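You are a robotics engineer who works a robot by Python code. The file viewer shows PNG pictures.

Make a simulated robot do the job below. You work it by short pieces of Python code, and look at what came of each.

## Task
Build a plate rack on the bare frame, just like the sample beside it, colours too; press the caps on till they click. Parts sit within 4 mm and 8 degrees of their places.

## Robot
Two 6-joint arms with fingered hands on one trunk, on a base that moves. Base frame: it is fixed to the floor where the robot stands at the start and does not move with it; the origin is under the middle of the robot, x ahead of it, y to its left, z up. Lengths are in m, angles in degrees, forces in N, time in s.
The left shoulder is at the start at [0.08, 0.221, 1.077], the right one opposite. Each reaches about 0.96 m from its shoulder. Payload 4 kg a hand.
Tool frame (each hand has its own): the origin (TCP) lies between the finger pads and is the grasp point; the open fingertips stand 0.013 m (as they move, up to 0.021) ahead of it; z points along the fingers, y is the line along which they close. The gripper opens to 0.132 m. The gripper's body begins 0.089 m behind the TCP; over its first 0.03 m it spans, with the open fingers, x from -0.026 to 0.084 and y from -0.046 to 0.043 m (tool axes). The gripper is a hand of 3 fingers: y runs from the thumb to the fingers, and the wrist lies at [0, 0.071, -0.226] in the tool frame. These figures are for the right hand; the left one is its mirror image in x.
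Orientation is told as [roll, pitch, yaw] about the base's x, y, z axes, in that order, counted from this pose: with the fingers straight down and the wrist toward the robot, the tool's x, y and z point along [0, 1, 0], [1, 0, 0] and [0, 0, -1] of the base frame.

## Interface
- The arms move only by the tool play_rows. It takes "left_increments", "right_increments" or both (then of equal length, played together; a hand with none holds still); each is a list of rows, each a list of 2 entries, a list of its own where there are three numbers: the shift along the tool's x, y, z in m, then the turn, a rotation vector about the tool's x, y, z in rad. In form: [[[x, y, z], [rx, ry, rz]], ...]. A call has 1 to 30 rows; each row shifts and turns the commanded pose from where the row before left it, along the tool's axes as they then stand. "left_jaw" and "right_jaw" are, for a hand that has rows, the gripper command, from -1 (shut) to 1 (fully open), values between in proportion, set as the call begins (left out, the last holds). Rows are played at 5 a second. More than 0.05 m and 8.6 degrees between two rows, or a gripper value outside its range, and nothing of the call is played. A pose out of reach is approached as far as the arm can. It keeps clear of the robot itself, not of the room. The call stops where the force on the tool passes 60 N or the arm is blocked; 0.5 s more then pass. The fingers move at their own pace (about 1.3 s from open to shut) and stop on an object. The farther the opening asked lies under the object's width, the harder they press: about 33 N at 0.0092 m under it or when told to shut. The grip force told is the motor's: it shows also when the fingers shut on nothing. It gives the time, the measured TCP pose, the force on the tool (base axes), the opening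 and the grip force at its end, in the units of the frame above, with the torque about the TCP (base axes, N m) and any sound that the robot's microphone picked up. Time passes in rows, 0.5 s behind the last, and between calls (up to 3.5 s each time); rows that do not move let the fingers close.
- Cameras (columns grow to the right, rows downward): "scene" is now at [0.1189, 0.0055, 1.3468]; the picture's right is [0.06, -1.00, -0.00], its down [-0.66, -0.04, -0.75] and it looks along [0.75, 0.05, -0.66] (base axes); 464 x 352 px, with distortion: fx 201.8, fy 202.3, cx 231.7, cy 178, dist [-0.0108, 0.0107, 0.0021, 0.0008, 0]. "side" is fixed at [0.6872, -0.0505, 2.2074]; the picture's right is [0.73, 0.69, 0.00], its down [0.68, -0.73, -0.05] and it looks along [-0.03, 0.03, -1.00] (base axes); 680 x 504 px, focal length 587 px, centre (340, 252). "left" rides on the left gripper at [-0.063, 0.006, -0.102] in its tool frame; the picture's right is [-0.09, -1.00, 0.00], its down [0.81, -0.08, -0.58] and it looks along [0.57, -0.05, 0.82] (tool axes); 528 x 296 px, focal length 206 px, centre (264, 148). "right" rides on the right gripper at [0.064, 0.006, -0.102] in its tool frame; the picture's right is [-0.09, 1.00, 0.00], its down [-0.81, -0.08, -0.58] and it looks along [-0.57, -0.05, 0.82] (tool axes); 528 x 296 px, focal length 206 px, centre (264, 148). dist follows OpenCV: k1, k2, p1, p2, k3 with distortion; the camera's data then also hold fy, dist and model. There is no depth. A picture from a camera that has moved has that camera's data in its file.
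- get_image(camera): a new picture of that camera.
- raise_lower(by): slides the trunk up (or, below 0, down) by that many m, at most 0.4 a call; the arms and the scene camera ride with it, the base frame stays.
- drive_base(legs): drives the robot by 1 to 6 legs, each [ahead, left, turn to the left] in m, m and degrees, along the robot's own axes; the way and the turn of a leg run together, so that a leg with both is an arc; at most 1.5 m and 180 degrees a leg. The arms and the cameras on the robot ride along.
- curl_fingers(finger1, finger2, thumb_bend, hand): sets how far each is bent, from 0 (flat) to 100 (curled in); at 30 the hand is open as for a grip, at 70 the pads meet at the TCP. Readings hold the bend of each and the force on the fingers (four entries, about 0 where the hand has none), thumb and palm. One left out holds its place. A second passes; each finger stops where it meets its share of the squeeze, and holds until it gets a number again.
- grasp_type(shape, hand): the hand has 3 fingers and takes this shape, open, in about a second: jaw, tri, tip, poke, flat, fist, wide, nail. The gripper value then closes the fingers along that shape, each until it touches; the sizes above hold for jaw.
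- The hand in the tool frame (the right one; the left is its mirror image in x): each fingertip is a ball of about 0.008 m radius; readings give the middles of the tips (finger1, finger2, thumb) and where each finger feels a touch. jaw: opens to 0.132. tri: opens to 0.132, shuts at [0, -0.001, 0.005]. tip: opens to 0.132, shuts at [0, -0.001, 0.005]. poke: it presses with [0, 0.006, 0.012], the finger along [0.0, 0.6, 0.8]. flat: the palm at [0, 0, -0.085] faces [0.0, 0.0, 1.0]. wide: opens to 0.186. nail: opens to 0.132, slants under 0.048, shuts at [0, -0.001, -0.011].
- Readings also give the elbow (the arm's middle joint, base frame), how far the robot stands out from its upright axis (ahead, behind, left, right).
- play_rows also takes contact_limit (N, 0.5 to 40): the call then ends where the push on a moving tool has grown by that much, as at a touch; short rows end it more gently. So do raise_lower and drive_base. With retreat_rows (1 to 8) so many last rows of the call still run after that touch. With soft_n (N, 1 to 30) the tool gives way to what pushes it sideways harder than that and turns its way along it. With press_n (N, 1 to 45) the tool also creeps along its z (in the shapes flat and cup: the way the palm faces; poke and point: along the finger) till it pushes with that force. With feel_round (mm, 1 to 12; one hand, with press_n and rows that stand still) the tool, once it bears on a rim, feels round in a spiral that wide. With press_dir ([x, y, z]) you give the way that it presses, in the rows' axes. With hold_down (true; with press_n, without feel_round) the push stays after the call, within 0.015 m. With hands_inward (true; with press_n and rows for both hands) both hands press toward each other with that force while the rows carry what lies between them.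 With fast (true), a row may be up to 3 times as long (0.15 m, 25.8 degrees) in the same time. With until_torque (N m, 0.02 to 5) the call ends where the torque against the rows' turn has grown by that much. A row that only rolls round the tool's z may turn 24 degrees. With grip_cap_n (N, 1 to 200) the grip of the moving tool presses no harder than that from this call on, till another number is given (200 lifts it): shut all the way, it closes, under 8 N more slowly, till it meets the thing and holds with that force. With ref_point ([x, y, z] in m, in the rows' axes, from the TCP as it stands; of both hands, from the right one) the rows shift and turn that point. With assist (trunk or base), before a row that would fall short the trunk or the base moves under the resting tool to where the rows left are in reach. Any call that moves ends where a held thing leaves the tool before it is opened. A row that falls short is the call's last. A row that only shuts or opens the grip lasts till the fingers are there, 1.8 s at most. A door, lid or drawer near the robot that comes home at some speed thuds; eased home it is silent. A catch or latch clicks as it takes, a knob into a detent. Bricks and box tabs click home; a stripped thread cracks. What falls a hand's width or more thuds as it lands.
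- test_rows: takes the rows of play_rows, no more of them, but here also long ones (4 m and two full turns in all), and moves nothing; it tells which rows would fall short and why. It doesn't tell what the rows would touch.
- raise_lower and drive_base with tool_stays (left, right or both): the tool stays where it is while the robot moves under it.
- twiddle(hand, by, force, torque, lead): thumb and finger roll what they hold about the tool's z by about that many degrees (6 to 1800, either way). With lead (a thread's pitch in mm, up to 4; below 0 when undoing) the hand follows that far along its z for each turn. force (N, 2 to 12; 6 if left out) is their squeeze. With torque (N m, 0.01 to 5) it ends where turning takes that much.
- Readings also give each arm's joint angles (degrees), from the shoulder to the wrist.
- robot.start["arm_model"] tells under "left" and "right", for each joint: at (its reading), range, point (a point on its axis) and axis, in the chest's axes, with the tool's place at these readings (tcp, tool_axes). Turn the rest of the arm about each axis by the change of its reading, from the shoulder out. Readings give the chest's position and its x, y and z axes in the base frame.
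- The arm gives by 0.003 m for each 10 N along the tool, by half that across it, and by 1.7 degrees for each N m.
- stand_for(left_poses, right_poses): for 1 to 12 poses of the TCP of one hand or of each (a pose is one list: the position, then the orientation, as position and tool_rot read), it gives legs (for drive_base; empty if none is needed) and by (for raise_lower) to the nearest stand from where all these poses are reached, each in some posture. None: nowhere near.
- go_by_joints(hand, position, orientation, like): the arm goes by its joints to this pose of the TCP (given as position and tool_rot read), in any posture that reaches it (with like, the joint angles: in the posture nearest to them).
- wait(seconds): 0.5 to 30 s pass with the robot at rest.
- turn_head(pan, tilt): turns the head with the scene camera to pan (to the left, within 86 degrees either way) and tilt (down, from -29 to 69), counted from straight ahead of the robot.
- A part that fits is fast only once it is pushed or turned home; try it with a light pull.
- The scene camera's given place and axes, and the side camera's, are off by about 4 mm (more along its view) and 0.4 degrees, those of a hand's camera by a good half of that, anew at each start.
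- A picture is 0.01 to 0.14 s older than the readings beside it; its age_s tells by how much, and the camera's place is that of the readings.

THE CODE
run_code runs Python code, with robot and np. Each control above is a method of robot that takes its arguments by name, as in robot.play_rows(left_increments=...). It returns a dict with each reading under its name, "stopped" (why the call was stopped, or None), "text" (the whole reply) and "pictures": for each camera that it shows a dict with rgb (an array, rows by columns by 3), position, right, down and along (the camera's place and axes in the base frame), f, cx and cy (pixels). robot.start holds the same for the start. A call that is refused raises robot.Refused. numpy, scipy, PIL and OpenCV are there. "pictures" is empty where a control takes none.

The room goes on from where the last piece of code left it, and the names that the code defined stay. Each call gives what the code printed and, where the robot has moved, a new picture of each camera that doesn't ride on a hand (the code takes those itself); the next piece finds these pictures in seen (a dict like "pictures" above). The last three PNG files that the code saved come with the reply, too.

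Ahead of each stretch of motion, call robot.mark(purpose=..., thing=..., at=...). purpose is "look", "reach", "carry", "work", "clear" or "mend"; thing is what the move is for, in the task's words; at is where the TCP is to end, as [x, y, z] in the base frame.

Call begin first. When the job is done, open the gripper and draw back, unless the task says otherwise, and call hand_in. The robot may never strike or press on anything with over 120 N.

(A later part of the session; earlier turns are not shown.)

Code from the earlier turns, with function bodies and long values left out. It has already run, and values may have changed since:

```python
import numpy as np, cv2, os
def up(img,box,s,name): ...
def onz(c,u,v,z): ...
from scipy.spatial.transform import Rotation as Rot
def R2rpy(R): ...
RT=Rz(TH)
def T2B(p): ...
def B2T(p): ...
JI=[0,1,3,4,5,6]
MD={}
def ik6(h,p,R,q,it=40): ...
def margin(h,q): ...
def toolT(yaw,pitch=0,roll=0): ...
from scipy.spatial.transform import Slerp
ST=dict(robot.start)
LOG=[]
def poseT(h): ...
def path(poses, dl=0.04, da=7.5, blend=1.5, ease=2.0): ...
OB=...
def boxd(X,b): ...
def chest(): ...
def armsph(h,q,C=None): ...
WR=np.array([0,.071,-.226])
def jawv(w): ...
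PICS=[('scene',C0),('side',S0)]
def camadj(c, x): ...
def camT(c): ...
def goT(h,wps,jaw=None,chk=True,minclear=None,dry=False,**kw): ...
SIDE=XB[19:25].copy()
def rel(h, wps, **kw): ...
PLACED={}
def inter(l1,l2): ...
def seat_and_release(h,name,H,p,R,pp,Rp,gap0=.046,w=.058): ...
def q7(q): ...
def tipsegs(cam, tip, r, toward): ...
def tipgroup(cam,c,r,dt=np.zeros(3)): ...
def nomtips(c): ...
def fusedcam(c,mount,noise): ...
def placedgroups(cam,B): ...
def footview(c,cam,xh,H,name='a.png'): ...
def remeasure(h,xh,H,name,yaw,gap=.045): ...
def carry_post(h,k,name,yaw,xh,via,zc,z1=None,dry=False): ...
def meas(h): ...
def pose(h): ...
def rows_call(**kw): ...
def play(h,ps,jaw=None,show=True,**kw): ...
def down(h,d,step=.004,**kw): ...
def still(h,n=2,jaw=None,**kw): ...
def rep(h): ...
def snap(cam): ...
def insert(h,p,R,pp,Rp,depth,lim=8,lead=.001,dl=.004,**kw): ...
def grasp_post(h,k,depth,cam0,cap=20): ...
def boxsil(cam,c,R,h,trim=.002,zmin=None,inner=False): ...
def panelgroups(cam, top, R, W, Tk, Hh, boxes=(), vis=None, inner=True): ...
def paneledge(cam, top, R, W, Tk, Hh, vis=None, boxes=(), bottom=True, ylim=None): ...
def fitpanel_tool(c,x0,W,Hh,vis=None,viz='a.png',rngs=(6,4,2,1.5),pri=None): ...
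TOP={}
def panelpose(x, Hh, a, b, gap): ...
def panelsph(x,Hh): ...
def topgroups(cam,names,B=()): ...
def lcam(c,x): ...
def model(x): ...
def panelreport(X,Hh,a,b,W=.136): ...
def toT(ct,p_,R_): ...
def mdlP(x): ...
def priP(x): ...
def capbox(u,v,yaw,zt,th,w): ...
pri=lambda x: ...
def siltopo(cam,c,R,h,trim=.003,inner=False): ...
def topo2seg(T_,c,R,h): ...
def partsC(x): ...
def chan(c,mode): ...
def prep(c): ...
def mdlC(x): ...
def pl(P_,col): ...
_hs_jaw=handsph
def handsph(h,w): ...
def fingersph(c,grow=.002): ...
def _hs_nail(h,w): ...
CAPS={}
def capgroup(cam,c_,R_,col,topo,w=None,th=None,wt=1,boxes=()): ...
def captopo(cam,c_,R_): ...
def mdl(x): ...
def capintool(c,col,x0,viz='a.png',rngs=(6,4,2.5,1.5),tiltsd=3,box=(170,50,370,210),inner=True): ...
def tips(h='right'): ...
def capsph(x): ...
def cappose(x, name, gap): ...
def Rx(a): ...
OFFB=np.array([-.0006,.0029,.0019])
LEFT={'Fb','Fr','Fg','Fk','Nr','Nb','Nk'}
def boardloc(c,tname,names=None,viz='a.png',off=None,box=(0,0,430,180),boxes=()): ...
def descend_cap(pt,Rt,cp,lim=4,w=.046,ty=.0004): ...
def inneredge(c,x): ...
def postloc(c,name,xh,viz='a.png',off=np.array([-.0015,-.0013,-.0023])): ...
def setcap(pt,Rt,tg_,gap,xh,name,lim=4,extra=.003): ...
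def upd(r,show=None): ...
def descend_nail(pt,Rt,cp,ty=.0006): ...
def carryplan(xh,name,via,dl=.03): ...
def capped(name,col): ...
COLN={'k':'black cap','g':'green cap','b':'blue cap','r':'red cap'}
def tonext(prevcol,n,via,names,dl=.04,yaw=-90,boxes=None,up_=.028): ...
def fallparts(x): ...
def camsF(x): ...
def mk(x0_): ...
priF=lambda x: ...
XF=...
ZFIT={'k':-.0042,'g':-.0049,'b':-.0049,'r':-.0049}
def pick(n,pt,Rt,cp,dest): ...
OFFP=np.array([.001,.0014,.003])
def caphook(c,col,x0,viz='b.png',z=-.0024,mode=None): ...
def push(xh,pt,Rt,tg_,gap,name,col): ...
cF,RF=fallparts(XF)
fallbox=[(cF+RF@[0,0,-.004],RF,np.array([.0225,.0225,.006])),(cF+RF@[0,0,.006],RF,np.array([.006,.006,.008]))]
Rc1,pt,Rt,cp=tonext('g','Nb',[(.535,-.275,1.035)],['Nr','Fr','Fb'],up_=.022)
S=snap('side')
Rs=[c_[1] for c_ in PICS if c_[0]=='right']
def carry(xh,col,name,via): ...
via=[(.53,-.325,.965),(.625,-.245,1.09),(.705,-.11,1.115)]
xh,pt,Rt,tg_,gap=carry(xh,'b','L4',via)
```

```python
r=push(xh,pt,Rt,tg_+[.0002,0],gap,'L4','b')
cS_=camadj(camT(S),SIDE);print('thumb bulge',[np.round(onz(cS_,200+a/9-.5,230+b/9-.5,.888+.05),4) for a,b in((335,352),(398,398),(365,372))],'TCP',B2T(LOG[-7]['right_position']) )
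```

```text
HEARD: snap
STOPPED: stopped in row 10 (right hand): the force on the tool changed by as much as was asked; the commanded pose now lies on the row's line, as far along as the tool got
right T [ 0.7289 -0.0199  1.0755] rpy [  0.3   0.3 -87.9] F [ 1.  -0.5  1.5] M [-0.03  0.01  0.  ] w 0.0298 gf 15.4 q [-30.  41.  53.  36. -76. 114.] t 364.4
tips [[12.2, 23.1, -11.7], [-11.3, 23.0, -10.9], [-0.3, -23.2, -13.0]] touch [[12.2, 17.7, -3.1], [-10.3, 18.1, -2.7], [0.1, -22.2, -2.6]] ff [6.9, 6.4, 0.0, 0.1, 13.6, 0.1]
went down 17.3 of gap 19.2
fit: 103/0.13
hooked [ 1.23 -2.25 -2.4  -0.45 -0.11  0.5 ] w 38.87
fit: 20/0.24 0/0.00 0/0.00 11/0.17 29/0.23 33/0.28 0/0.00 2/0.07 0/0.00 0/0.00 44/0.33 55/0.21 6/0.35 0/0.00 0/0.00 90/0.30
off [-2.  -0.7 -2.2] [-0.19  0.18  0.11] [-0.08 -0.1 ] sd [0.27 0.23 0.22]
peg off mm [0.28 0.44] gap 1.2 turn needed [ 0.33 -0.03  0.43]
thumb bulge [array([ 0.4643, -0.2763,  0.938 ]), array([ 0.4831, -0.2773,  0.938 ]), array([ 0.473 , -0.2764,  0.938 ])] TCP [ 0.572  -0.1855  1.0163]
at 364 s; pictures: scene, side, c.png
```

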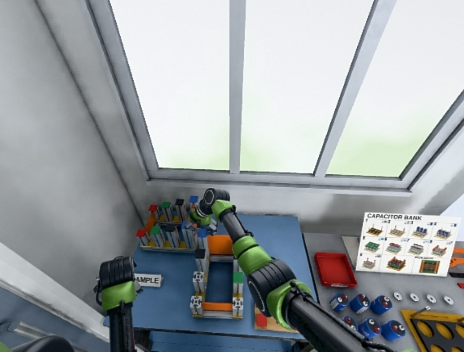

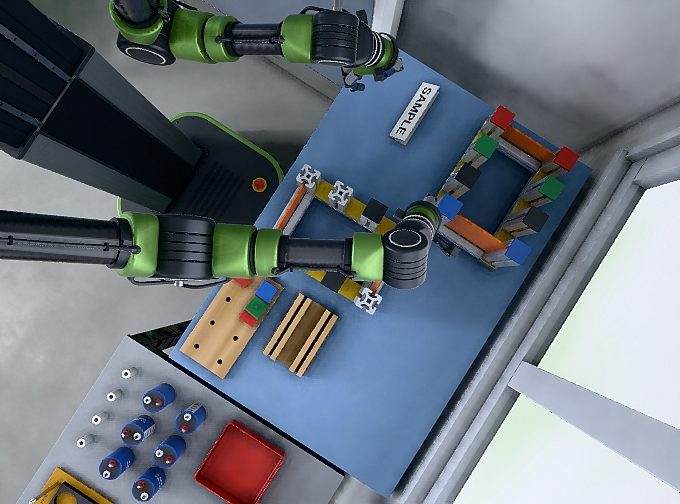

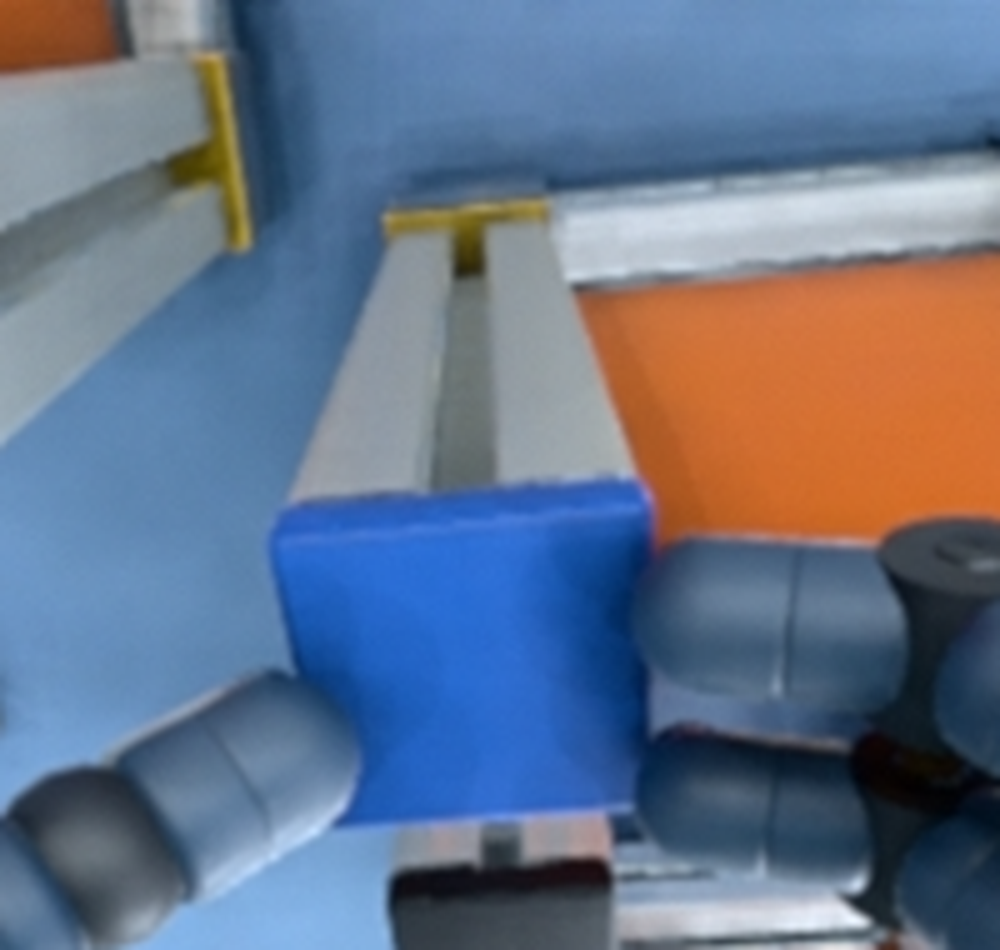

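```python
capped('L4','b')
def tonext(prevcol,n,via,names,dl=.04,yaw=-90,boxes=None,up_=.028,pre=(.006,.012,.925),hov=(0,0,.888),w=.05,dry=False):
    v_=CAPS[n];Rg=toolT(yaw+v_[2]);pc_,Rc_=poseT('right')
    wps=[(pc_+[0,0,up_],Rc_)]+[(np.array(q_),Rg) for q_ in via]+[(np.r_[v_[:2],0]+pre,Rg),(np.r_[v_[:2],0]+hov+OFFB,Rg)]
    ps=goT('right',wps,w=w,dry=True,dl=dl)
    if dry:print(np.round([B2T(p_[0]) for p_ in ps],3));return
    if prevcol:
        robot.mark(purpose='clear',thing=COLN[prevcol],at=T2B(wps[0][0]).tolist())
        still('right',1,jaw=jawv(w))
    robot.mark(purpose='reach',thing=COLN[n[1]],at=T2B(np.r_[v_[:2],.865]).tolist())
    r=goT('right',wps,w=w,dl=dl)
    c_=snap('right');up(c_['rgb'],(0,0,528,296),2,'c.png')
    return (c_,)+boardloc(c_,n,names,boxes=fallbox if boxes is None else boxes)
via=[(.67,-.13,1.105),(.56,-.265,1.06),(.49,-.305,.985)]
tonext('b','Nr',via,['Fr','Fb'],pre=(0,-.014,.925),hov=(0,-.003,.888),dry=True)
```

```text
rows 16 joint margin (np.float64(16.9), 'j6', 8) max dq 11 q end [-10. -13.  96.  40. -78.  93.] | clear: hand-PR1 1mm@15, hand-PL4 14mm@0, hand-sample 24mm@0, hand-CNr 25mm@15, hand-frame 26mm@15, hand-Cfall 28mm@15
[[ 0.728 -0.021  1.084]
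 [ 0.722 -0.032  1.101]
 [ 0.705 -0.064  1.104]
 [ 0.687 -0.098  1.105]
 [ 0.668 -0.131  1.103]
 [ 0.645 -0.161  1.095]
 [ 0.621 -0.19   1.085]
 [ 0.597 -0.219  1.075]
 [ 0.574 -0.248  1.065]
 [ 0.55  -0.27   1.048]
 [ 0.525 -0.285  1.022]
 [ 0.501 -0.299  0.996]
 [ 0.484 -0.304  0.963]
 [ 0.476 -0.3    0.926]
 [ 0.473 -0.292  0.899]
 [ 0.473 -0.288  0.89 ]]
at 364 s; pictures: none, as the robot has not moved
```

```python
Rc1,pt,Rt,cp=tonext('b','Nr',via,['Fr','Fb'],pre=(0,-.014,.925),hov=(0,-.003,.888))
S=snap('side');up(S['rgb'],(215,215,305,305),9,'b.png');tips()
```

```text
rows 16 joint margin (np.float64(16.9), 'j6', 8) max dq 11 q end [-10. -13.  96.  40. -78.  93.] | clear: hand-PR1 1mm@15, hand-PL4 14mm@0, hand-sample 24mm@0, hand-CNr 25mm@15, hand-frame 26mm@15, hand-Cfall 28mm@15
right T [ 0.7288 -0.0198  1.077 ] rpy [  0.2   0.4 -88. ] F [-0.2  0.1 -0.1] M [-0.04  0.03  0.  ] w 0.0495 gf 0.1 q [-30.  41.  53.  36. -75. 114.] t 365.6
rows 16 joint margin (np.float64(16.9), 'j6', 8) max dq 11 q end [-10. -13.  96.  40. -78.  93.] | clear: hand-PR1 1mm@15, hand-PL4 14mm@0, hand-sample 24mm@0, hand-CNr 25mm@15, hand-frame 26mm@15, hand-Cfall 28mm@15
right T [ 0.4718 -0.2866  0.8896] rpy [ -0.2  -0.1 -90.8] F [0.3 0.1 0.3] M [ 0.01  0.02 -0.01] w 0.0495 gf 0.1 q [-10. -14.  96.  40. -78.  93.] t 370.0
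fit: 98/0.20 21/0.15 53/0.15 89/0.13
off [ 0.  -4.1 -1.8] [ 0.08  0.48 -0.05] cap [ 0.4734 -0.2889 -0.4829] tool [ 0.4715 -0.2914  0.8879] [ -0.6912  -0.0267 -90.7843]
tips [[12.3, 32.9, -9.7], [-12.0, 33.3, -10.0], [-0.2, -33.5, -11.3]] touch [] ff [0.0, 0.0, 0.0, 0.0, 0.0, 0.0]
at 370 s; pictures: scene, side, c.png, a.png, b.png
```

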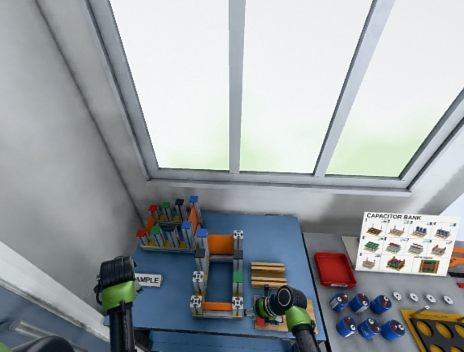

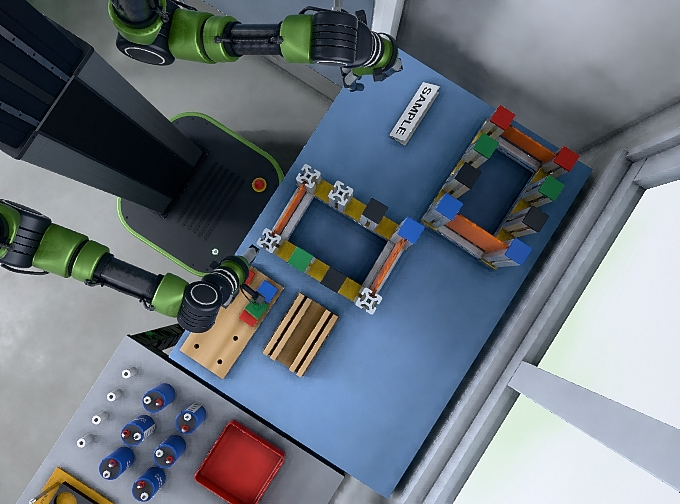

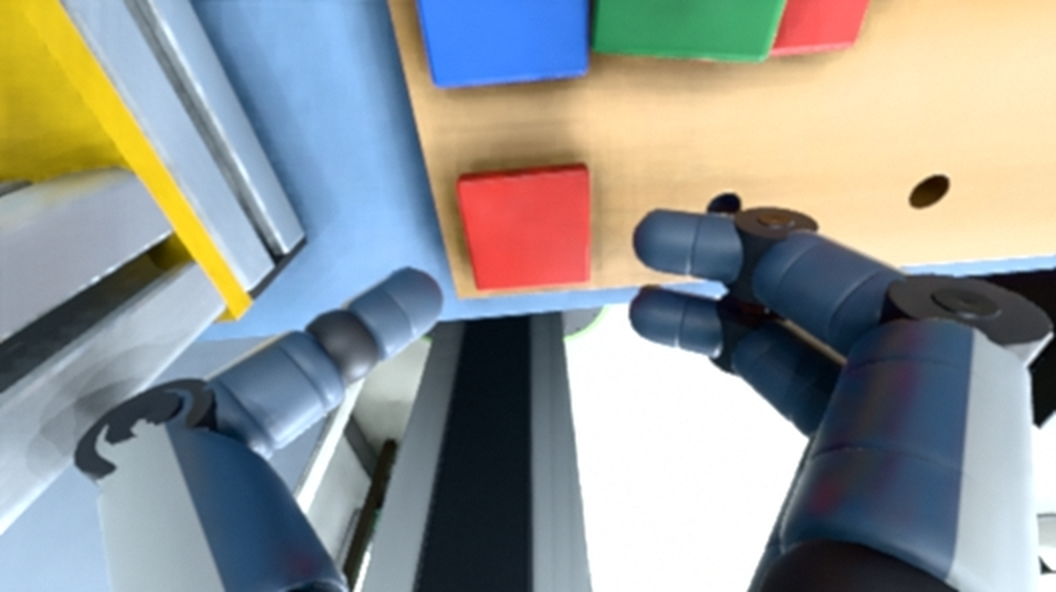

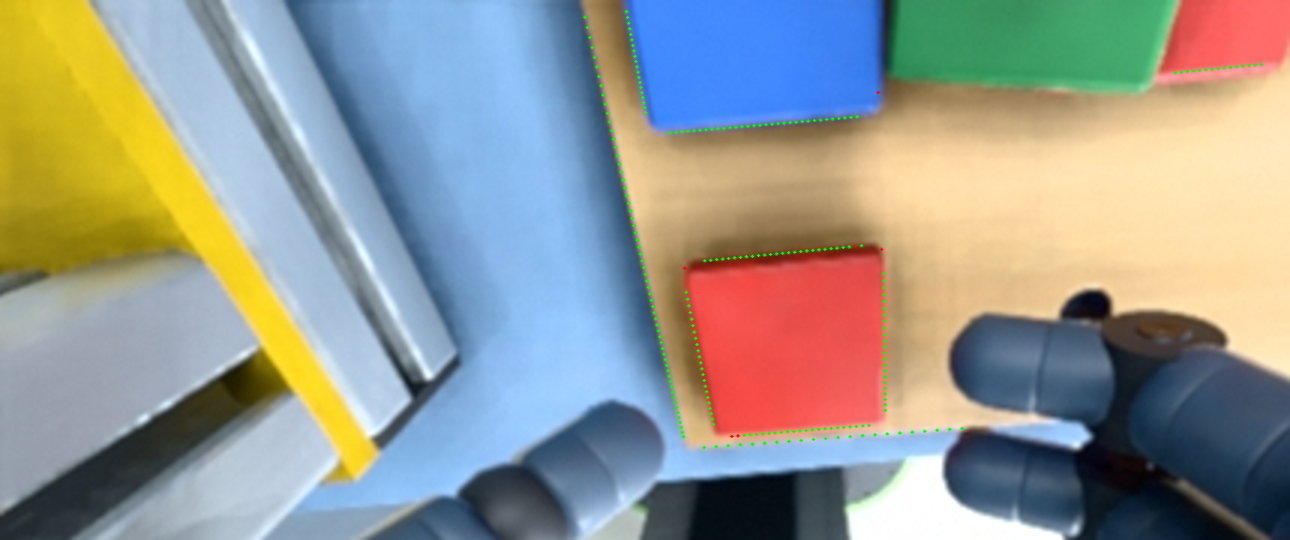

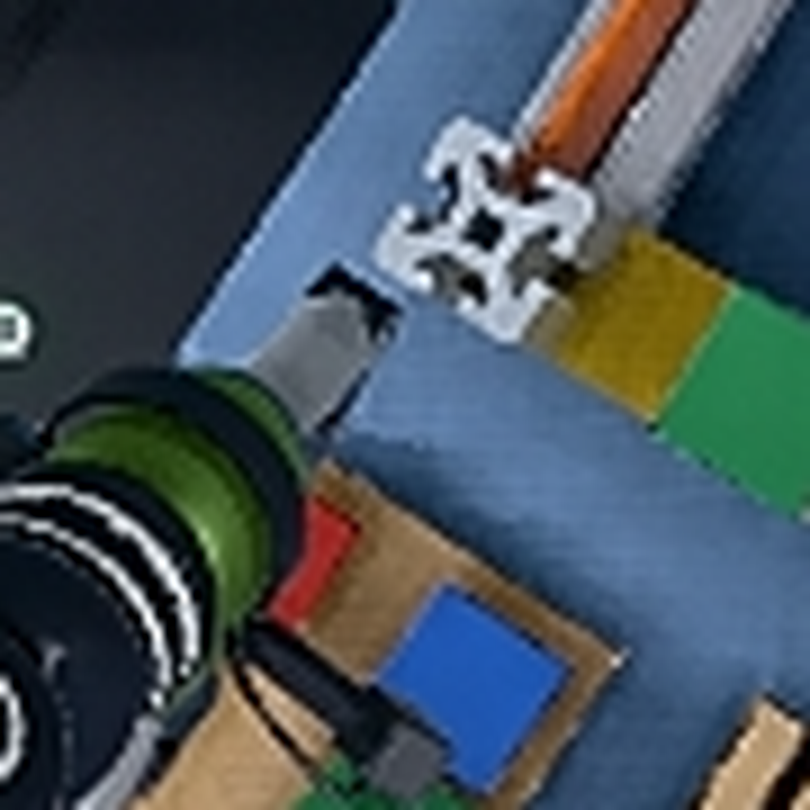

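```python
ZG=.8655
def pick(n,pt,Rt,cp,dest,ty=.0012):
    col=n[1];descend_nail(pt,Rt,cp,ty=ty)
    c2=snap('right');x2,sd=capintool(c2,col,np.array([0,0,-.005,0,0,0]),tiltsd=.3,viz=None);print('before closing',(x2*[1e3,1e3,1e3,1,1,1]).round(2))
    dz=ZFIT[col]-x2[2]
    if abs(dz)>.003 or np.abs(x2[:2]).max()>.004: print('CHECK');return None
    if abs(dz)>.0008:
        rows_call(right_increments=[[(pose('right')[1].T@[0,0,dz]).tolist(),[0,0,0]]]+[[[0,0,0],[0,0,0]]]*4,right_jaw=-1,grip_cap_n=15);rep('right')
    else: still('right',1,jaw=-1,grip_cap_n=15)
    tips()
    robot.mark(purpose='carry',thing=COLN[col],at=T2B(np.r_[TOP[dest][:2],.903+PLACED[dest]]).tolist())
    rel('right',[([0,0,.009],[0,0,0])],dl=.004,ease=1);tips()
    c4=snap('right');x4,sd=capintool(c4,col,x2+[0,0,.0013,0,0,0],tiltsd=1,viz=None);print('held',(x4*[1e3,1e3,1e3,1,1,1]).round(2))
    return caphook(c4,col,x4,viz='a.png')
xh=pick('Nr',pt,Rt,cp,'R1')
```

```text
d [ 0.0019  0.0013 -0.0224] a [ 0.0114 -0.4149  0.3015]
right T [ 0.4748 -0.287   0.8678] rpy [  0.2  -0.1 -90.6] F [ 0.5  0.  -0.1] M [ 0.01  0.01 -0.02] w 0.0495 gf 0.0 q [-10. -12.  91.  41. -75.  90.] t 371.3
tips [[12.3, 32.9, -9.7], [-12.0, 33.3, -10.0], [-0.2, -33.5, -11.3]] touch [] ff [0.1, 0.1, 0.1, 0.0, 0.1, 0.1]
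fit: 147/0.13
before closing [-0.3  -1.87 -3.5  -0.1   0.58 -0.13]
right T [ 0.4747 -0.2875  0.8688] rpy [  0.2   0.  -90.6] F [-0.4 -0.   1.7] M [ 0.08 -0.01 -0.01] w 0.0295 gf 9.2 q [-10. -12.  91.  41. -75.  90.] t 372.9
tips [[11.9, 23.5, -11.0], [-12.1, 22.8, -10.9], [0.4, -23.0, -13.0]] touch [[11.9, 18.6, -3.5], [-11.1, 18.9, -2.9], [-0.8, -20.5, -2.7]] ff [3.5, 3.4, 0.0, 0.0, 7.3, 0.0]
right T [ 0.4753 -0.2874  0.8762] rpy [  0.2  -0.1 -90.6] F [-0.8 -0.7 -0.4] M [0.02 0.02 0.01] w 0.0289 gf 14.8 q [-10. -13.  93.  41. -76.  91.] t 374.2
tips [[11.9, 23.5, -11.0], [-12.1, 22.8, -10.9], [0.4, -22.9, -12.0]] touch [[11.6, 18.6, -3.3], [-11.0, 19.3, -2.8], [-1.6, -21.7, -2.9]] ff [6.3, 7.2, 0.0, 0.0, 14.2, 0.0]
fit: 97/0.09
held [-0.81 -2.22 -1.81 -0.88 -0.7   0.04]
fit: 97/0.10
hooked [-0.49 -2.16 -2.4  -0.79 -0.22  0.18] w 38.91
at 374 s; pictures: scene, side, a.png
```

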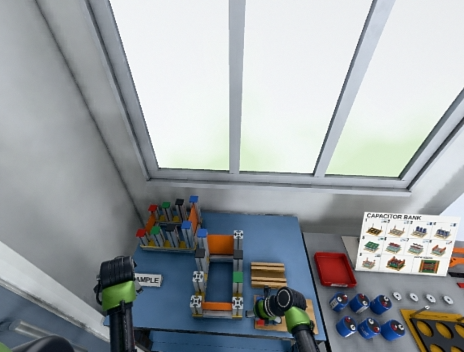

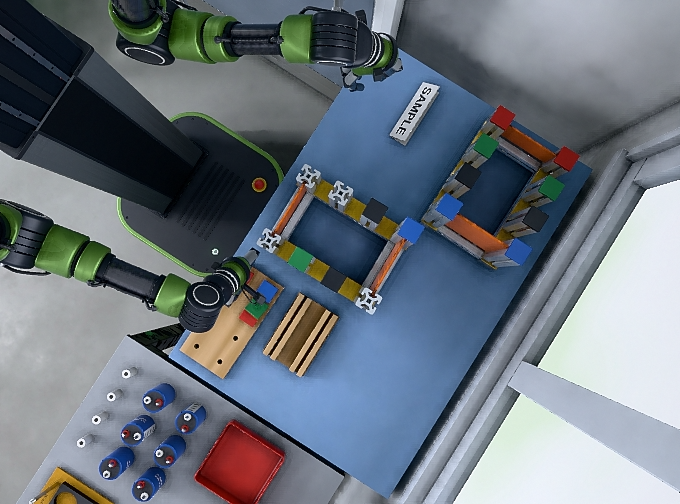

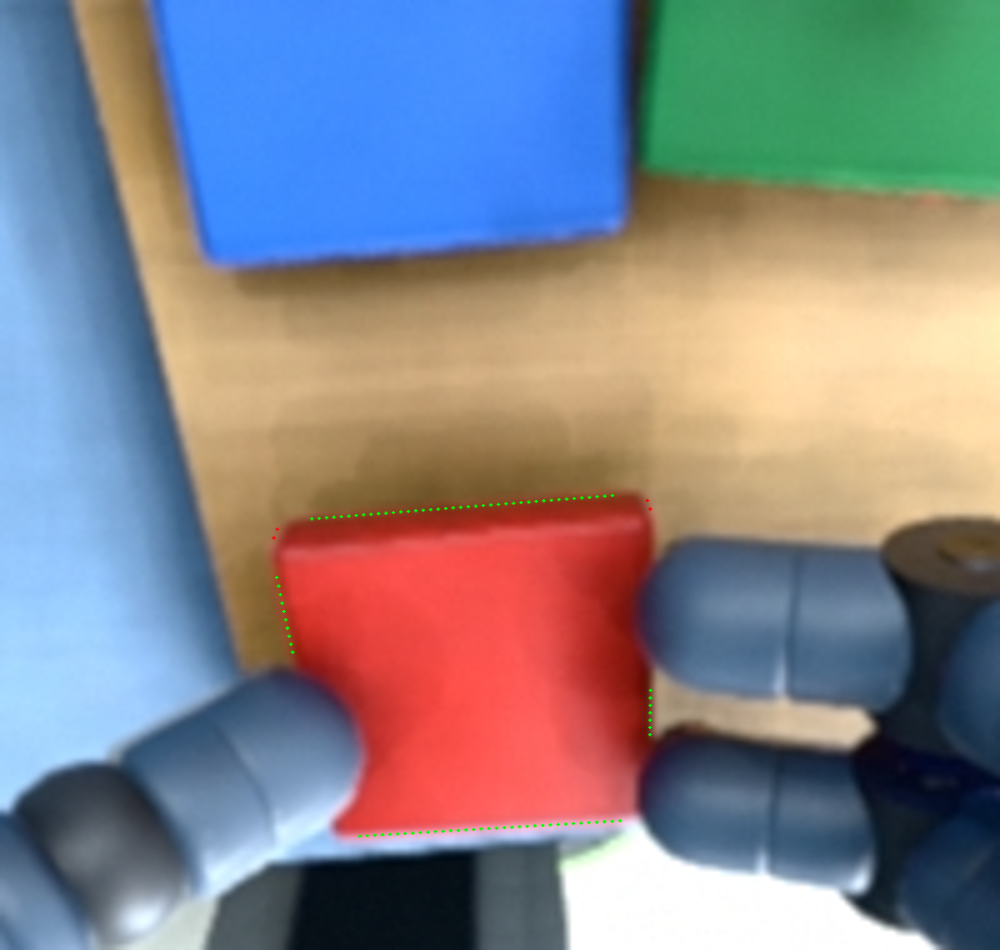

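```python
LEFT.discard('Nr');OB.pop('CNr',None)
via=[(.484,-.297,.93),(.489,-.287,.99),(.493,-.24,1.017)]
xh,pt,Rt,tg_,gap=carry(xh,'r','R1',via)
```

```text
rows 11 joint margin (np.float64(23.4), 'j6', 5) max dq 5 q end [-25.  -6. 108.  37. -84. 115.] | clear: held-board 2mm@0, hand-PR1 6mm@0, held-PR1 9mm@10, held-top 14mm@0, held-panS 21mm@10, hand-board 22mm@0
right T [ 0.4951 -0.1871  1.0039] rpy [  0.1   0.8 -88.1] F [ 0.3 -1.2 -0.4] M [-0.01  0.    0.01] w 0.0289 gf 15.1 q [-25.  -7. 109.  37. -84. 115.] t 376.9
tips [[11.9, 23.5, -11.0], [-12.1, 22.8, -10.9], [0.2, -22.4, -11.2]] touch [[12.0, 19.3, -2.7], [-11.1, 19.1, -2.9], [-0.6, -20.8, -2.1]] ff [6.2, 7.3, 0.0, 0.0, 14.1, 0.0]
fit: 83/0.22
hooked [-1.93 -1.15 -2.4  -0.63 -0.09  0.22] w 40.42
fit: 20/0.13 22/0.58 34/0.43 6/0.20 0/0.00 98/0.11 0/0.00 0/0.00 0/0.00 0/0.00 0/0.00 0/0.00 0/0.00 0/0.00 50/0.22
off [-0.4 -2.7 -2.7] [ 0.06  0.1  -0.01] [-0.06  0.08] sd [0.27 0.24 0.45]
peg off mm [-1.34 -2.88] gap 18.7 turn needed [-0.2   0.01  0.16]
at 377 s; pictures: scene, side, c.png, b.png, a.png
```

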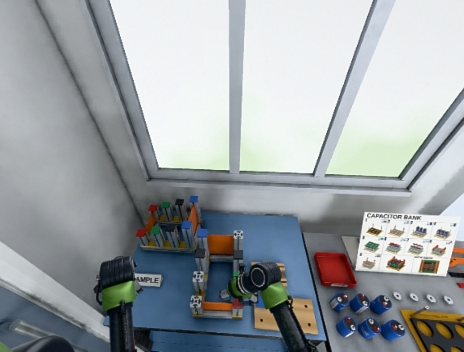

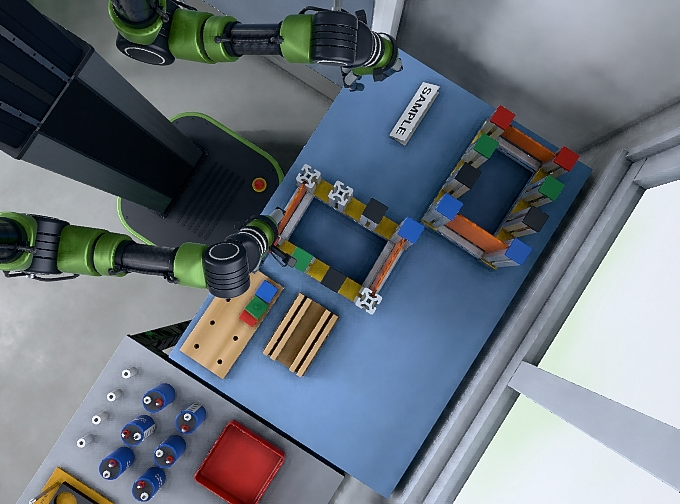

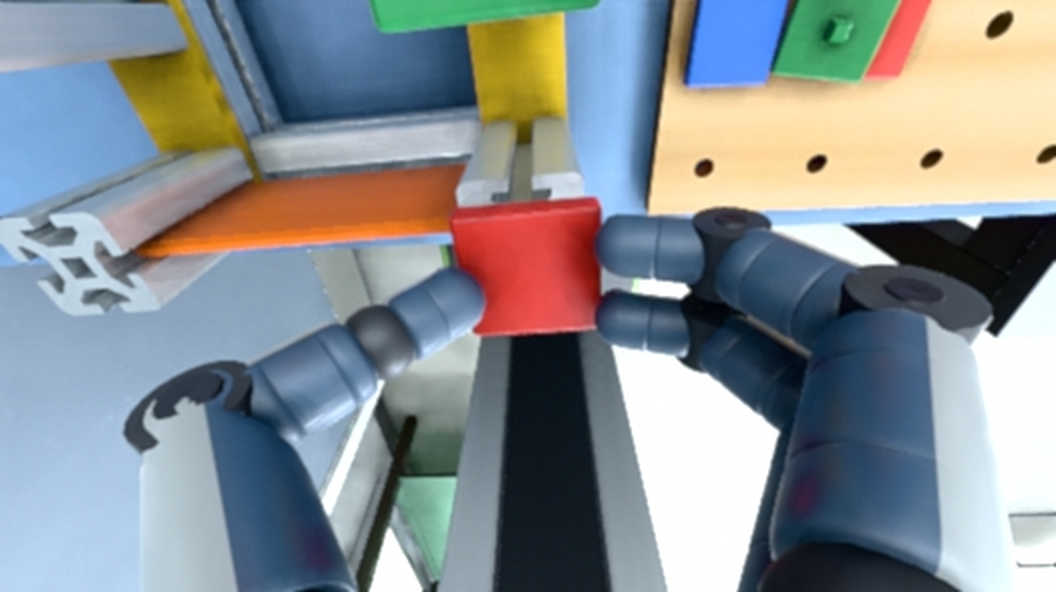

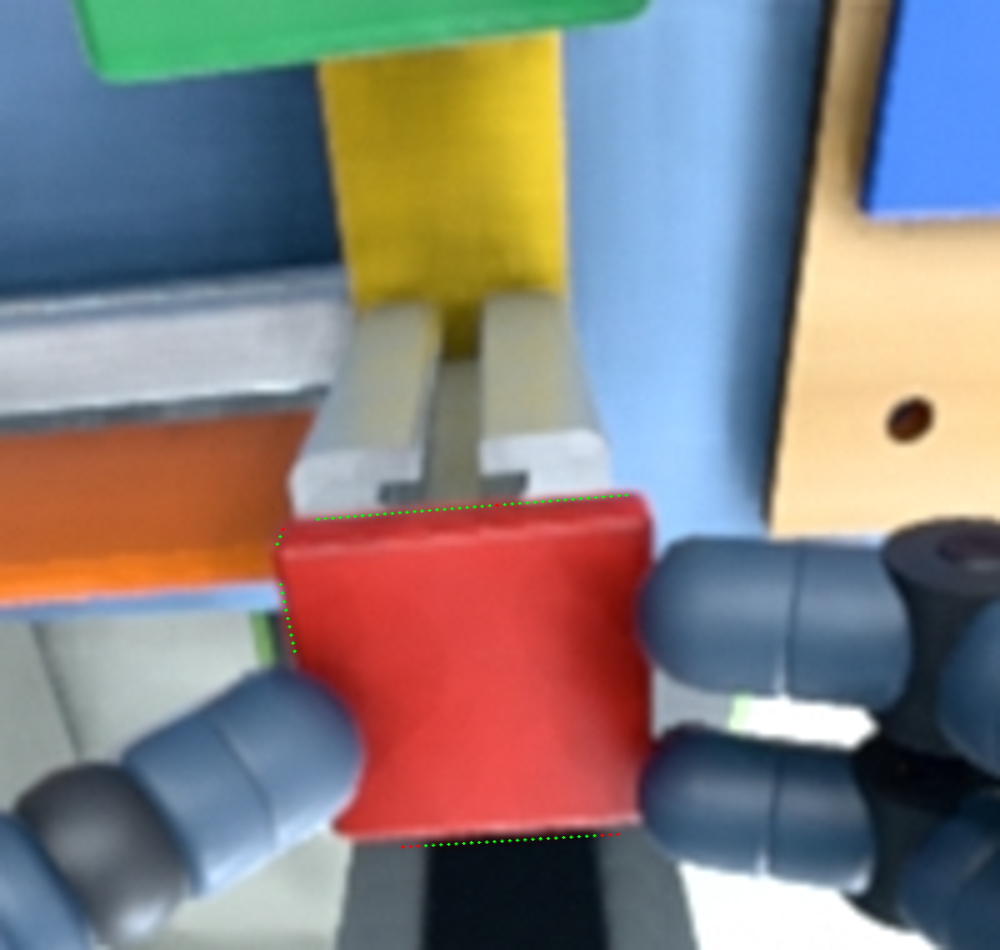

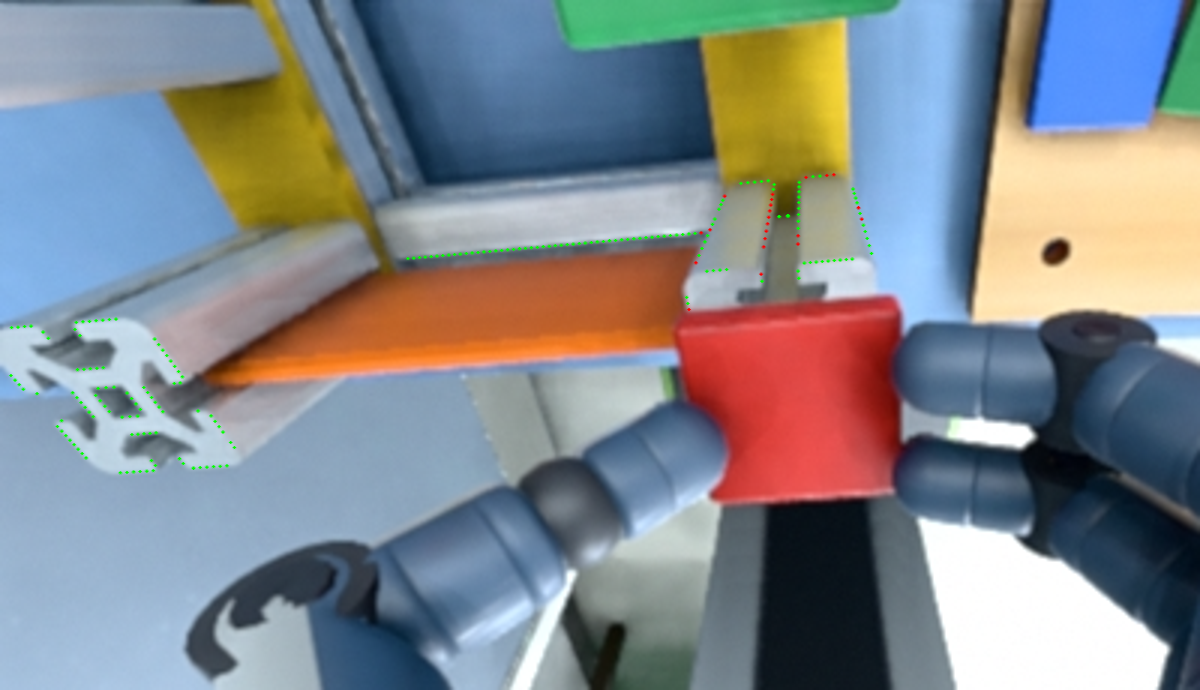

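```python
Rs=[c_[1] for c_ in PICS if c_[0]=='right']
xh=np.array([-.0005,-.0019,-.0024,-.75,-.15,.18])
pt,Rt,tg_,gap=postloc(Rs[-1],'R1',xh,off=-OFFP,viz=None)
r=push(xh,pt,Rt,tg_,gap,'R1','r')
```

```text
fit: 18/0.11 22/0.54 34/0.46 6/0.21 0/0.00 98/0.08 0/0.00 0/0.00 0/0.00 0/0.00 0/0.00 0/0.00 0/0.00 0/0.00 50/0.21
off [-0.3 -2.6 -2.5] [0.01 0.1  0.01] [-0.06  0.06] sd [0.27 0.25 0.45]
peg off mm [ 0.08 -2.06] gap 18.9 turn needed [-0.03 -0.05  0.1 ]
  HEARD: snap
STOPPED: stopped in row 10 (right hand): the force on the tool changed by as much as was asked; the commanded pose now lies on the row's line, as far along as the tool got
right T [ 0.4968 -0.1858  0.9855] rpy [  0.1   0.8 -88.1] F [-0.9 -1.1 -0.3] M [-0.04 -0.01 -0.01] w 0.0296 gf 14.7 q [-26.  -7. 106.  37. -82. 114.] t 379.3
tips [[11.9, 23.5, -11.0], [-12.1, 22.8, -10.9], [0.3, -22.4, -13.4]] touch [[12.1, 19.5, -3.2], [-10.4, 19.2, -3.1], [-0.9, -20.8, -2.9]] ff [6.8, 7.6, 0.1, 0.0, 14.0, 0.1]
went down 18.4 of gap 18.9
fit: 89/0.21
hooked [-2.08 -1.01 -2.4  -0.89 -0.09 -0.1 ] w 40.67
fit: 0/0.00 28/0.43 38/0.55 9/0.08 0/0.00 82/0.12 0/0.00 0/0.00 0/0.00 0/0.00 0/0.00 0/0.00 0/0.00 0/0.00 55/0.17
off [-0.6 -2.4 -1.9] [-0.15  0.17  0.05] [-0.06  0.04] sd [0.36 0.25 0.46]
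peg off mm [-0.7 -0.6] gap 1.2 turn needed [ 0.31 -0.17 -0.25]
at 379 s; pictures: scene, side, c.png
```

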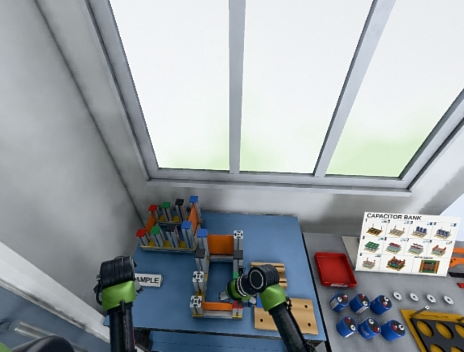

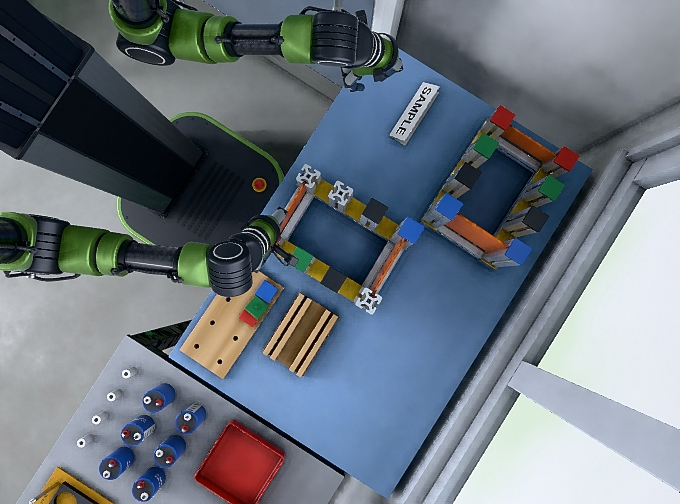

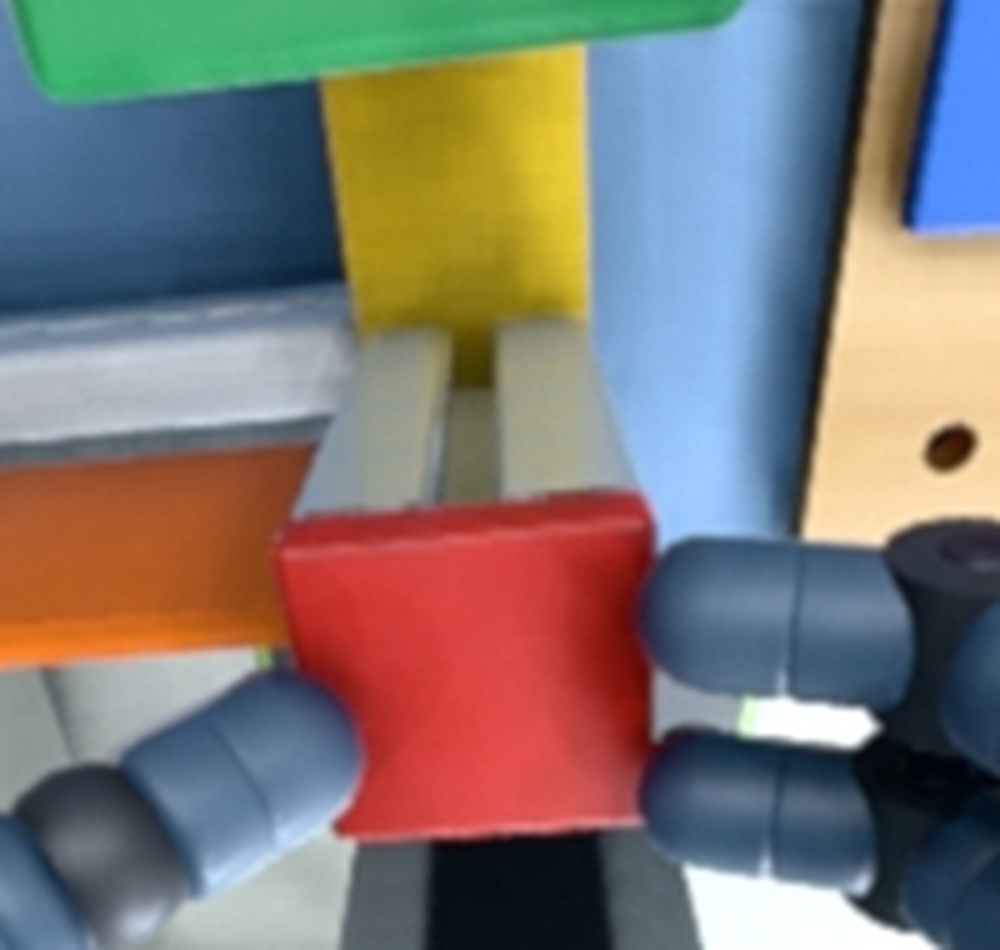

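```python
capped('R1','r')
print(MD['left']['rg'],MD['right']['rg'],WR)
cF,RF=fallparts(XF);print(cF,RF)
Cc=chest()
def qnow(h): return np.array(ST[h+'_joint angles'])[JI]
def ikT(h,p,R,q):
    c_,Ca=Cc;return ik6(h,Ca.T@(T2B(p)-c_),Ca.T@RT@R,q)
def ikpath(h,poses,q):
    mm=999
    for p_,R_ in path(poses,dl=.08,da=15,blend=0,ease=1e-3):
        q,ok=ikT(h,p_,R_,q)
        if not ok:return q,-99
        mm=min(mm,margin(h,q))
    return q,mm
for h_ in('left','right'):
    for sgn in(1,-1):
        RA=np.stack([np.cross(-sgn*RF[:,0],-RF[:,2]),-sgn*RF[:,0],-RF[:,2]],1)
        pA=cF+RF[:,2]*.003
        q_,mm=ikpath(h_,[poseT(h_),(pA+[0,0,.15],RA),(pA,RA)],qnow(h_));print(h_,sgn,R2rpy(RA).round(1),q_.round(),mm)
```

```text
[[-107.  107.]
 [ -66.  124.]
 [   2.  147.]
 [-164.  164.]
 [-115.  115.]
 [-172.  172.]] [[-107.  107.]
 [ -66.  124.]
 [   2.  147.]
 [-164.  164.]
 [-115.  115.]
 [-172.  172.]] [ 0.     0.071 -0.226]
[ 0.5393 -0.3306  0.8776] [[ 0.9886  0.1501  0.0071]
 [-0.1462  0.95    0.2758]
 [ 0.0347 -0.2737  0.9612]]
left 1 [ 15.9   2.  171.6] [ -46.    6.   72.  -24.  -38. -123.] 18.688098288012043
left -1 [-15.9  -2.   -8.4] [-37.  31.  36.  29. -96.  18.] -26.304858600520532
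right 1 [ 15.9   2.  171.6] [-28.  -7.  87. -42. -57. 227.] -55.36893980743736
right -1 [-15.9  -2.   -8.4] [ -17.   12.   65.    5. -117.   32.] -27.63453905333668
at 379 s; pictures: none, as the robot has not moved
```

```python
import time
RA0=np.stack([np.cross(-RF[:,0],-RF[:,2]),-RF[:,0],-RF[:,2]],1);pA0=cF+RF[:,2]*.003
qA0,_=ikpath('left',[poseT('left'),(pA0+[0,0,.15],RA0),(pA0,RA0)],qnow('left'))
qA1,_=ikpath('left',[(pA0,RA0),(pA0+[0,0,.17],RA0)],qA0)
pB0,RB0=poseT('right');pB0=pB0+[0,-.05,.08];qB1,_=ikT('right',pB0,RB0,qnow('right'))
def sphT(h,q,p_,R_,w):
    A=armsph(h,q,Cc);A[:,:3]=B2T(A[:,:3]);H_=_hs_jaw(h,w);return np.vstack([A,np.c_[H_[:,:3]@R_.T+p_,H_[:,3]]])
def clearOB(S_): return min((boxd(S_[:,:3],b_)-S_[:,3]).min() for b_ in OB.values())
rng=np.random.default_rng(0);res=[];t0=time.time()
while time.time()-t0<50:
    P_=np.array([rng.uniform(.48,.8),rng.uniform(-.45,0),rng.uniform(1.0,1.3)])
    az=np.radians(rng.uniform(-60,60));el=np.radians(rng.uniform(-40,40))
    zA=np.array([np.sin(az)*np.cos(el),-np.cos(az)*np.cos(el),np.sin(el)])
    xa=np.cross([0,0,1.],zA);xa/=np.linalg.norm(xa);ro=rng.uniform(0,2*np.pi);xa=Rot.from_rotvec(zA*ro).apply(xa)
    RA=np.stack([xa,np.cross(zA,xa),zA],1)
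    qa,ok=ikT('left',P_-zA*.005,RA,qA1)
    if not ok or margin('left',qa)<10:continue
    for sg in(1,-1):
        xb=sg*RA[:,1];RB=np.stack([xb,np.cross(-zA,xb),-zA],1)
        qb,ok=ikT('right',P_+zA*.005,RB,qB1)
        if not ok or margin('right',qb)<10:continue
        cl=min(clearOB(sphT('left',qa,P_,RA,.04)),clearOB(sphT('right',qb,P_,RB,.04)))
        if cl<.03:continue
        ra=np.degrees(Rot.from_matrix(RA@RA0.T).magnitude());rb=np.degrees(Rot.from_matrix(RB@RB0.T).magnitude())
        res.append((ra+rb+200*(P_[2]-1),P_,RA,RB,qa,qb,cl,ra,rb,np.degrees([az,el,ro]),sg))
res.sort(key=lambda r_:r_[0]);print(len(res))
for r_ in res[:15]:print(round(r_[0]),r_[1].round(3),r_[9].round(),r_[10],'qa',r_[4].round(),'qb',r_[5].round(),'cl',round(r_[6],3),round(r_[7]),round(r_[8]))
```

```text
81
201 [ 0.567 -0.084  1.134] [18. 22. 61.] -1 qa [  18.  -15.   91.  100.  -57. -162.] qb [-12.   7.  82. 104. -78. 114.] cl 0.032 106 68
203 [ 0.569 -0.137  1.147] [23.  4. 74.] -1 qa [   4.  -23.  109.   82.  -32. -160.] qb [  -6.   15.   59.  123. -102.  100.] cl 0.054 88 86
204 [ 0.482 -0.266  1.13 ] [ 4. 14. 55.] -1 qa [ -18.  -22.  101.   88.  -35. -148.] qb [ 20. -14.  99. 109. -93. 121.] cl 0.057 97 81
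207 [ 0.491 -0.027  1.138] [25.  8. 59.] -1 qa [  41.  -28.  110.   79.  -70. -154.] qb [-22.   4.  77. 120. -77. 107.] cl 0.035 98 82
214 [ 0.568 -0.3    1.151] [-2. -3. 49.] -1 qa [ -17.   -5.  104.   47.  -53. -113.] qb [ 20.  -3.  81. 123. -87. 123.] cl 0.073 84 100
215 [ 0.618 -0.206  1.223] [-1. 24. 69.] -1 qa [  -3.   -2.   92.   98.  -51. -155.] qb [  5.   3. 102. 101. -77. 123.] cl 0.061 101 69
217 [ 0.59  -0.243  1.192] [  1. -22.  60.] -1 qa [ -13.   -3.  119.   28.  -69. -113.] qb [  4.   4.  67. 148. -91. 108.] cl 0.097 64 114
218 [ 0.674 -0.16   1.192] [ -4. -11.  55.] -1 qa [   4.   10.   97.   51.  -74. -128.] qb [ -5.  11.  65. 142. -74. 101.] cl 0.067 74 106
219 [ 0.719 -0.309  1.196] [-20.  -1.  58.] -1 qa [ -11.   29.   63.   66.  -66. -143.] qb [ 14.   9.  75. 130. -70. 107.] cl 0.058 77 102
219 [ 0.655 -0.204  1.231] [-19.   9.  70.] -1 qa [   0.   14.   82.   82.  -72. -151.] qb [  2.  -2.  99. 120. -60. 103.] cl 0.084 84 89
219 [ 0.756 -0.024  1.195] [-16.   7.  57.] -1 qa [  18.   40.   38.   75.  -87. -161.] qb [-20.  19.  67. 137. -43.  86.] cl 0.032 86 94
220 [ 0.622 -0.386  1.122] [ 8.  2. 37.] -1 qa [-29.   4.  87.  39. -39. -88.] qb [ 28.  17.  56. 109. -99. 134.] cl 0.049 99 97
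220 [ 0.745 -0.089  1.262] [10.  3. 80.] -1 qa [  12.   12.   93.   74.  -56. -149.] qb [ -9.  37.  44. 127. -90.  91.] cl 0.098 80 87
220 [ 0.529 -0.114  1.18 ] [ 5.  7. 48.] -1 qa [  17.  -16.  111.   68.  -75. -129.] qb [-10. -10. 100. 116. -60. 122.] cl 0.094 95 89
221 [ 0.511 -0.361  1.142] [-39.   9.  56.] -1 qa [ -23.   13.   72.   77.  -72. -148.] qb [ 39. -28. 107. 119. -74. 107.] cl 0.034 87 105
at 379 s; pictures: none, as the robot has not moved
```

```python
def hoframes(az,el,ro,sg=-1):
    az,el,ro=np.radians([az,el,ro]);zA=np.array([np.sin(az)*np.cos(el),-np.cos(az)*np.cos(el),np.sin(el)])
    xa=np.cross([0,0,1.],zA);xa/=np.linalg.norm(xa);xa=Rot.from_rotvec(zA*ro).apply(xa)
    RA=np.stack([xa,np.cross(zA,xa),zA],1);xb=sg*RA[:,1];return RA,np.stack([xb,np.cross(-zA,xb),-zA],1)
def sweep(h,poses,q,w=.05,other=None):
    mm=999;cl=9;s6=999;co=9;dq=0
    for p_,R_ in path(poses,dl=.04,da=7.5,blend=1.5,ease=1e-3):
        q1,ok=ikT(h,p_,R_,q);dq=max(dq,np.abs(q1-q).max());q=q1
        if not ok:return q,None
        mm=min(mm,margin(h,q));s6=min(s6,abs(q[4]));S_=sphT(h,q,p_,R_,w)
        if p_[2]>1.0:cl=min(cl,clearOB(S_))
        if other is not None:co=min(co,(np.linalg.norm(S_[:,None,:3]-other[None,:,:3],axis=2)-S_[:,None,3]-other[None,:,3]).min())
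    return q,dict(m=round(mm),cl=round(cl*1e3),j6=round(s6),oth=round(co*1e3),dq=round(dq))
pR,RR=poseT('right');pL2,RL2=np.r_[TOP['L2'][:2],1.045],toolT(-88)
for P_,ang in(((.568,-.30,1.15),(-2,-3,49)),((.60,-.32,1.13),(0,0,45)),((.60,-.33,1.12),(0,5,45)),((.58,-.33,1.12),(-8,5,45)),((.58,-.34,1.11),(-10,10,45)),((.60,-.34,1.12),(-10,0,45)),((.60,-.30,1.14),(-10,0,50))):
    P_=np.array(P_);RA,RB=hoframes(*ang);zA=RA[:,2]
    pBs=P_+zA*.10
    qb,i1=sweep('right',[(pR,RR),(pR+[0,0,.035],RR),(pR+[.03,-.10,.09],Slerp([0,1],Rot.from_matrix([RR,RB]))(.35).as_matrix()),(pBs,RB)],qnow('right'))
    SB=sphT('right',qb,pBs,RB,.06)
    qa,i2=sweep('left',[(pA0,RA0),(pA0+[0,0,.06],RA0),(P_,RA)],qA0,other=SB)
    qb2,i3=sweep('right',[(pBs,RB),(P_,RB)],qb)
    print(P_,ang,'\n  B',qb.round(),i1,'\n  A',qa.round(),i2,'\n  B in',qb2.round(),i3)
```

```text
[ 0.568 -0.3    1.15 ] (-2, -3, 49) 
  B [ 34.   4.  72. 120. -99. 129.] {'m': 12, 'cl': 21, 'j6': 86, 'oth': 9000, 'dq': 8} 
  A [ -18.   -5.  103.   46.  -53. -111.] {'m': 41, 'cl': 17, 'j6': 44, 'oth': 56, 'dq': 9} 
  B in [ 19.  -3.  80. 124. -86. 123.] {'m': 20, 'cl': 61, 'j6': 86, 'oth': 9000, 'dq': 5}
[ 0.6  -0.32  1.13] (0, 0, 45) 
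  B [  33.   12.   61.  115. -100.  129.] {'m': 12, 'cl': 21, 'j6': 86, 'oth': 9000, 'dq': 7} 
  A [ -20.   -0.   93.   49.  -49. -110.] {'m': 42, 'cl': 11, 'j6': 44, 'oth': 66, 'dq': 9} 
  B in [ 21.   4.  72. 119. -88. 125.] {'m': 19, 'cl': 60, 'j6': 88, 'oth': 9000, 'dq': 4}
[ 0.6  -0.33  1.12] (0, 5, 45) 
  B [  35.   12.   65.  111. -100.  130.] {'m': 12, 'cl': 21, 'j6': 86, 'oth': 9000, 'dq': 8} 
  A [ -21.    1.   88.   58.  -44. -117.] {'m': 41, 'cl': 4, 'j6': 44, 'oth': 72, 'dq': 9} 
  B in [ 23.   4.  73. 114. -89. 126.] {'m': 18, 'cl': 70, 'j6': 89, 'oth': 9000, 'dq': 4}
[ 0.58 -0.33  1.12] (-8, 5, 45) 
  B [ 39.   2.  77. 112. -96. 131.] {'m': 15, 'cl': 22, 'j6': 86, 'oth': 9000, 'dq': 8} 
  A [ -19.    2.   86.   62.  -52. -123.] {'m': 38, 'cl': 6, 'j6': 44, 'oth': 70, 'dq': 9} 
  B in [ 25.  -4.  82. 115. -83. 124.] {'m': 23, 'cl': 71, 'j6': 83, 'oth': 9000, 'dq': 5}
[ 0.58 -0.34  1.11] (-10, 10, 45) 
  B [ 41.   1.  82. 108. -95. 131.] {'m': 16, 'cl': 21, 'j6': 86, 'oth': 9000, 'dq': 8} 
  A [ -20.    5.   78.   72.  -51. -132.] {'m': 35, 'cl': 0, 'j6': 44, 'oth': 75, 'dq': 8} 
  B in [ 27.  -5.  85. 110. -82. 124.] {'m': 24, 'cl': 80, 'j6': 82, 'oth': 9000, 'dq': 5}
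[ 0.6  -0.34  1.12] (-10, 0, 45) 
  B [ 39.   5.  68. 116. -96. 127.] {'m': 15, 'cl': 21, 'j6': 86, 'oth': 9000, 'dq': 8} 
  A [ -20.    7.   84.   56.  -55. -121.] {'m': 39, 'cl': 12, 'j6': 44, 'oth': 67, 'dq': 9} 
  B in [ 24.  -1.  75. 120. -83. 121.] {'m': 23, 'cl': 50, 'j6': 83, 'oth': 9000, 'dq': 5}
[ 0.6  -0.3   1.14] (-10, 0, 50) 
  B [ 34.   1.  76. 120. -92. 124.] {'m': 16, 'cl': 21, 'j6': 86, 'oth': 9000, 'dq': 8} 
  A [ -14.    4.   90.   58.  -58. -126.] {'m': 36, 'cl': 13, 'j6': 44, 'oth': 57, 'dq': 9} 
  B in [ 18.  -3.  81. 124. -79. 117.] {'m': 27, 'cl': 66, 'j6': 79, 'oth': 9000, 'dq': 5}
at 379 s; pictures: none, as the robot has not moved
```

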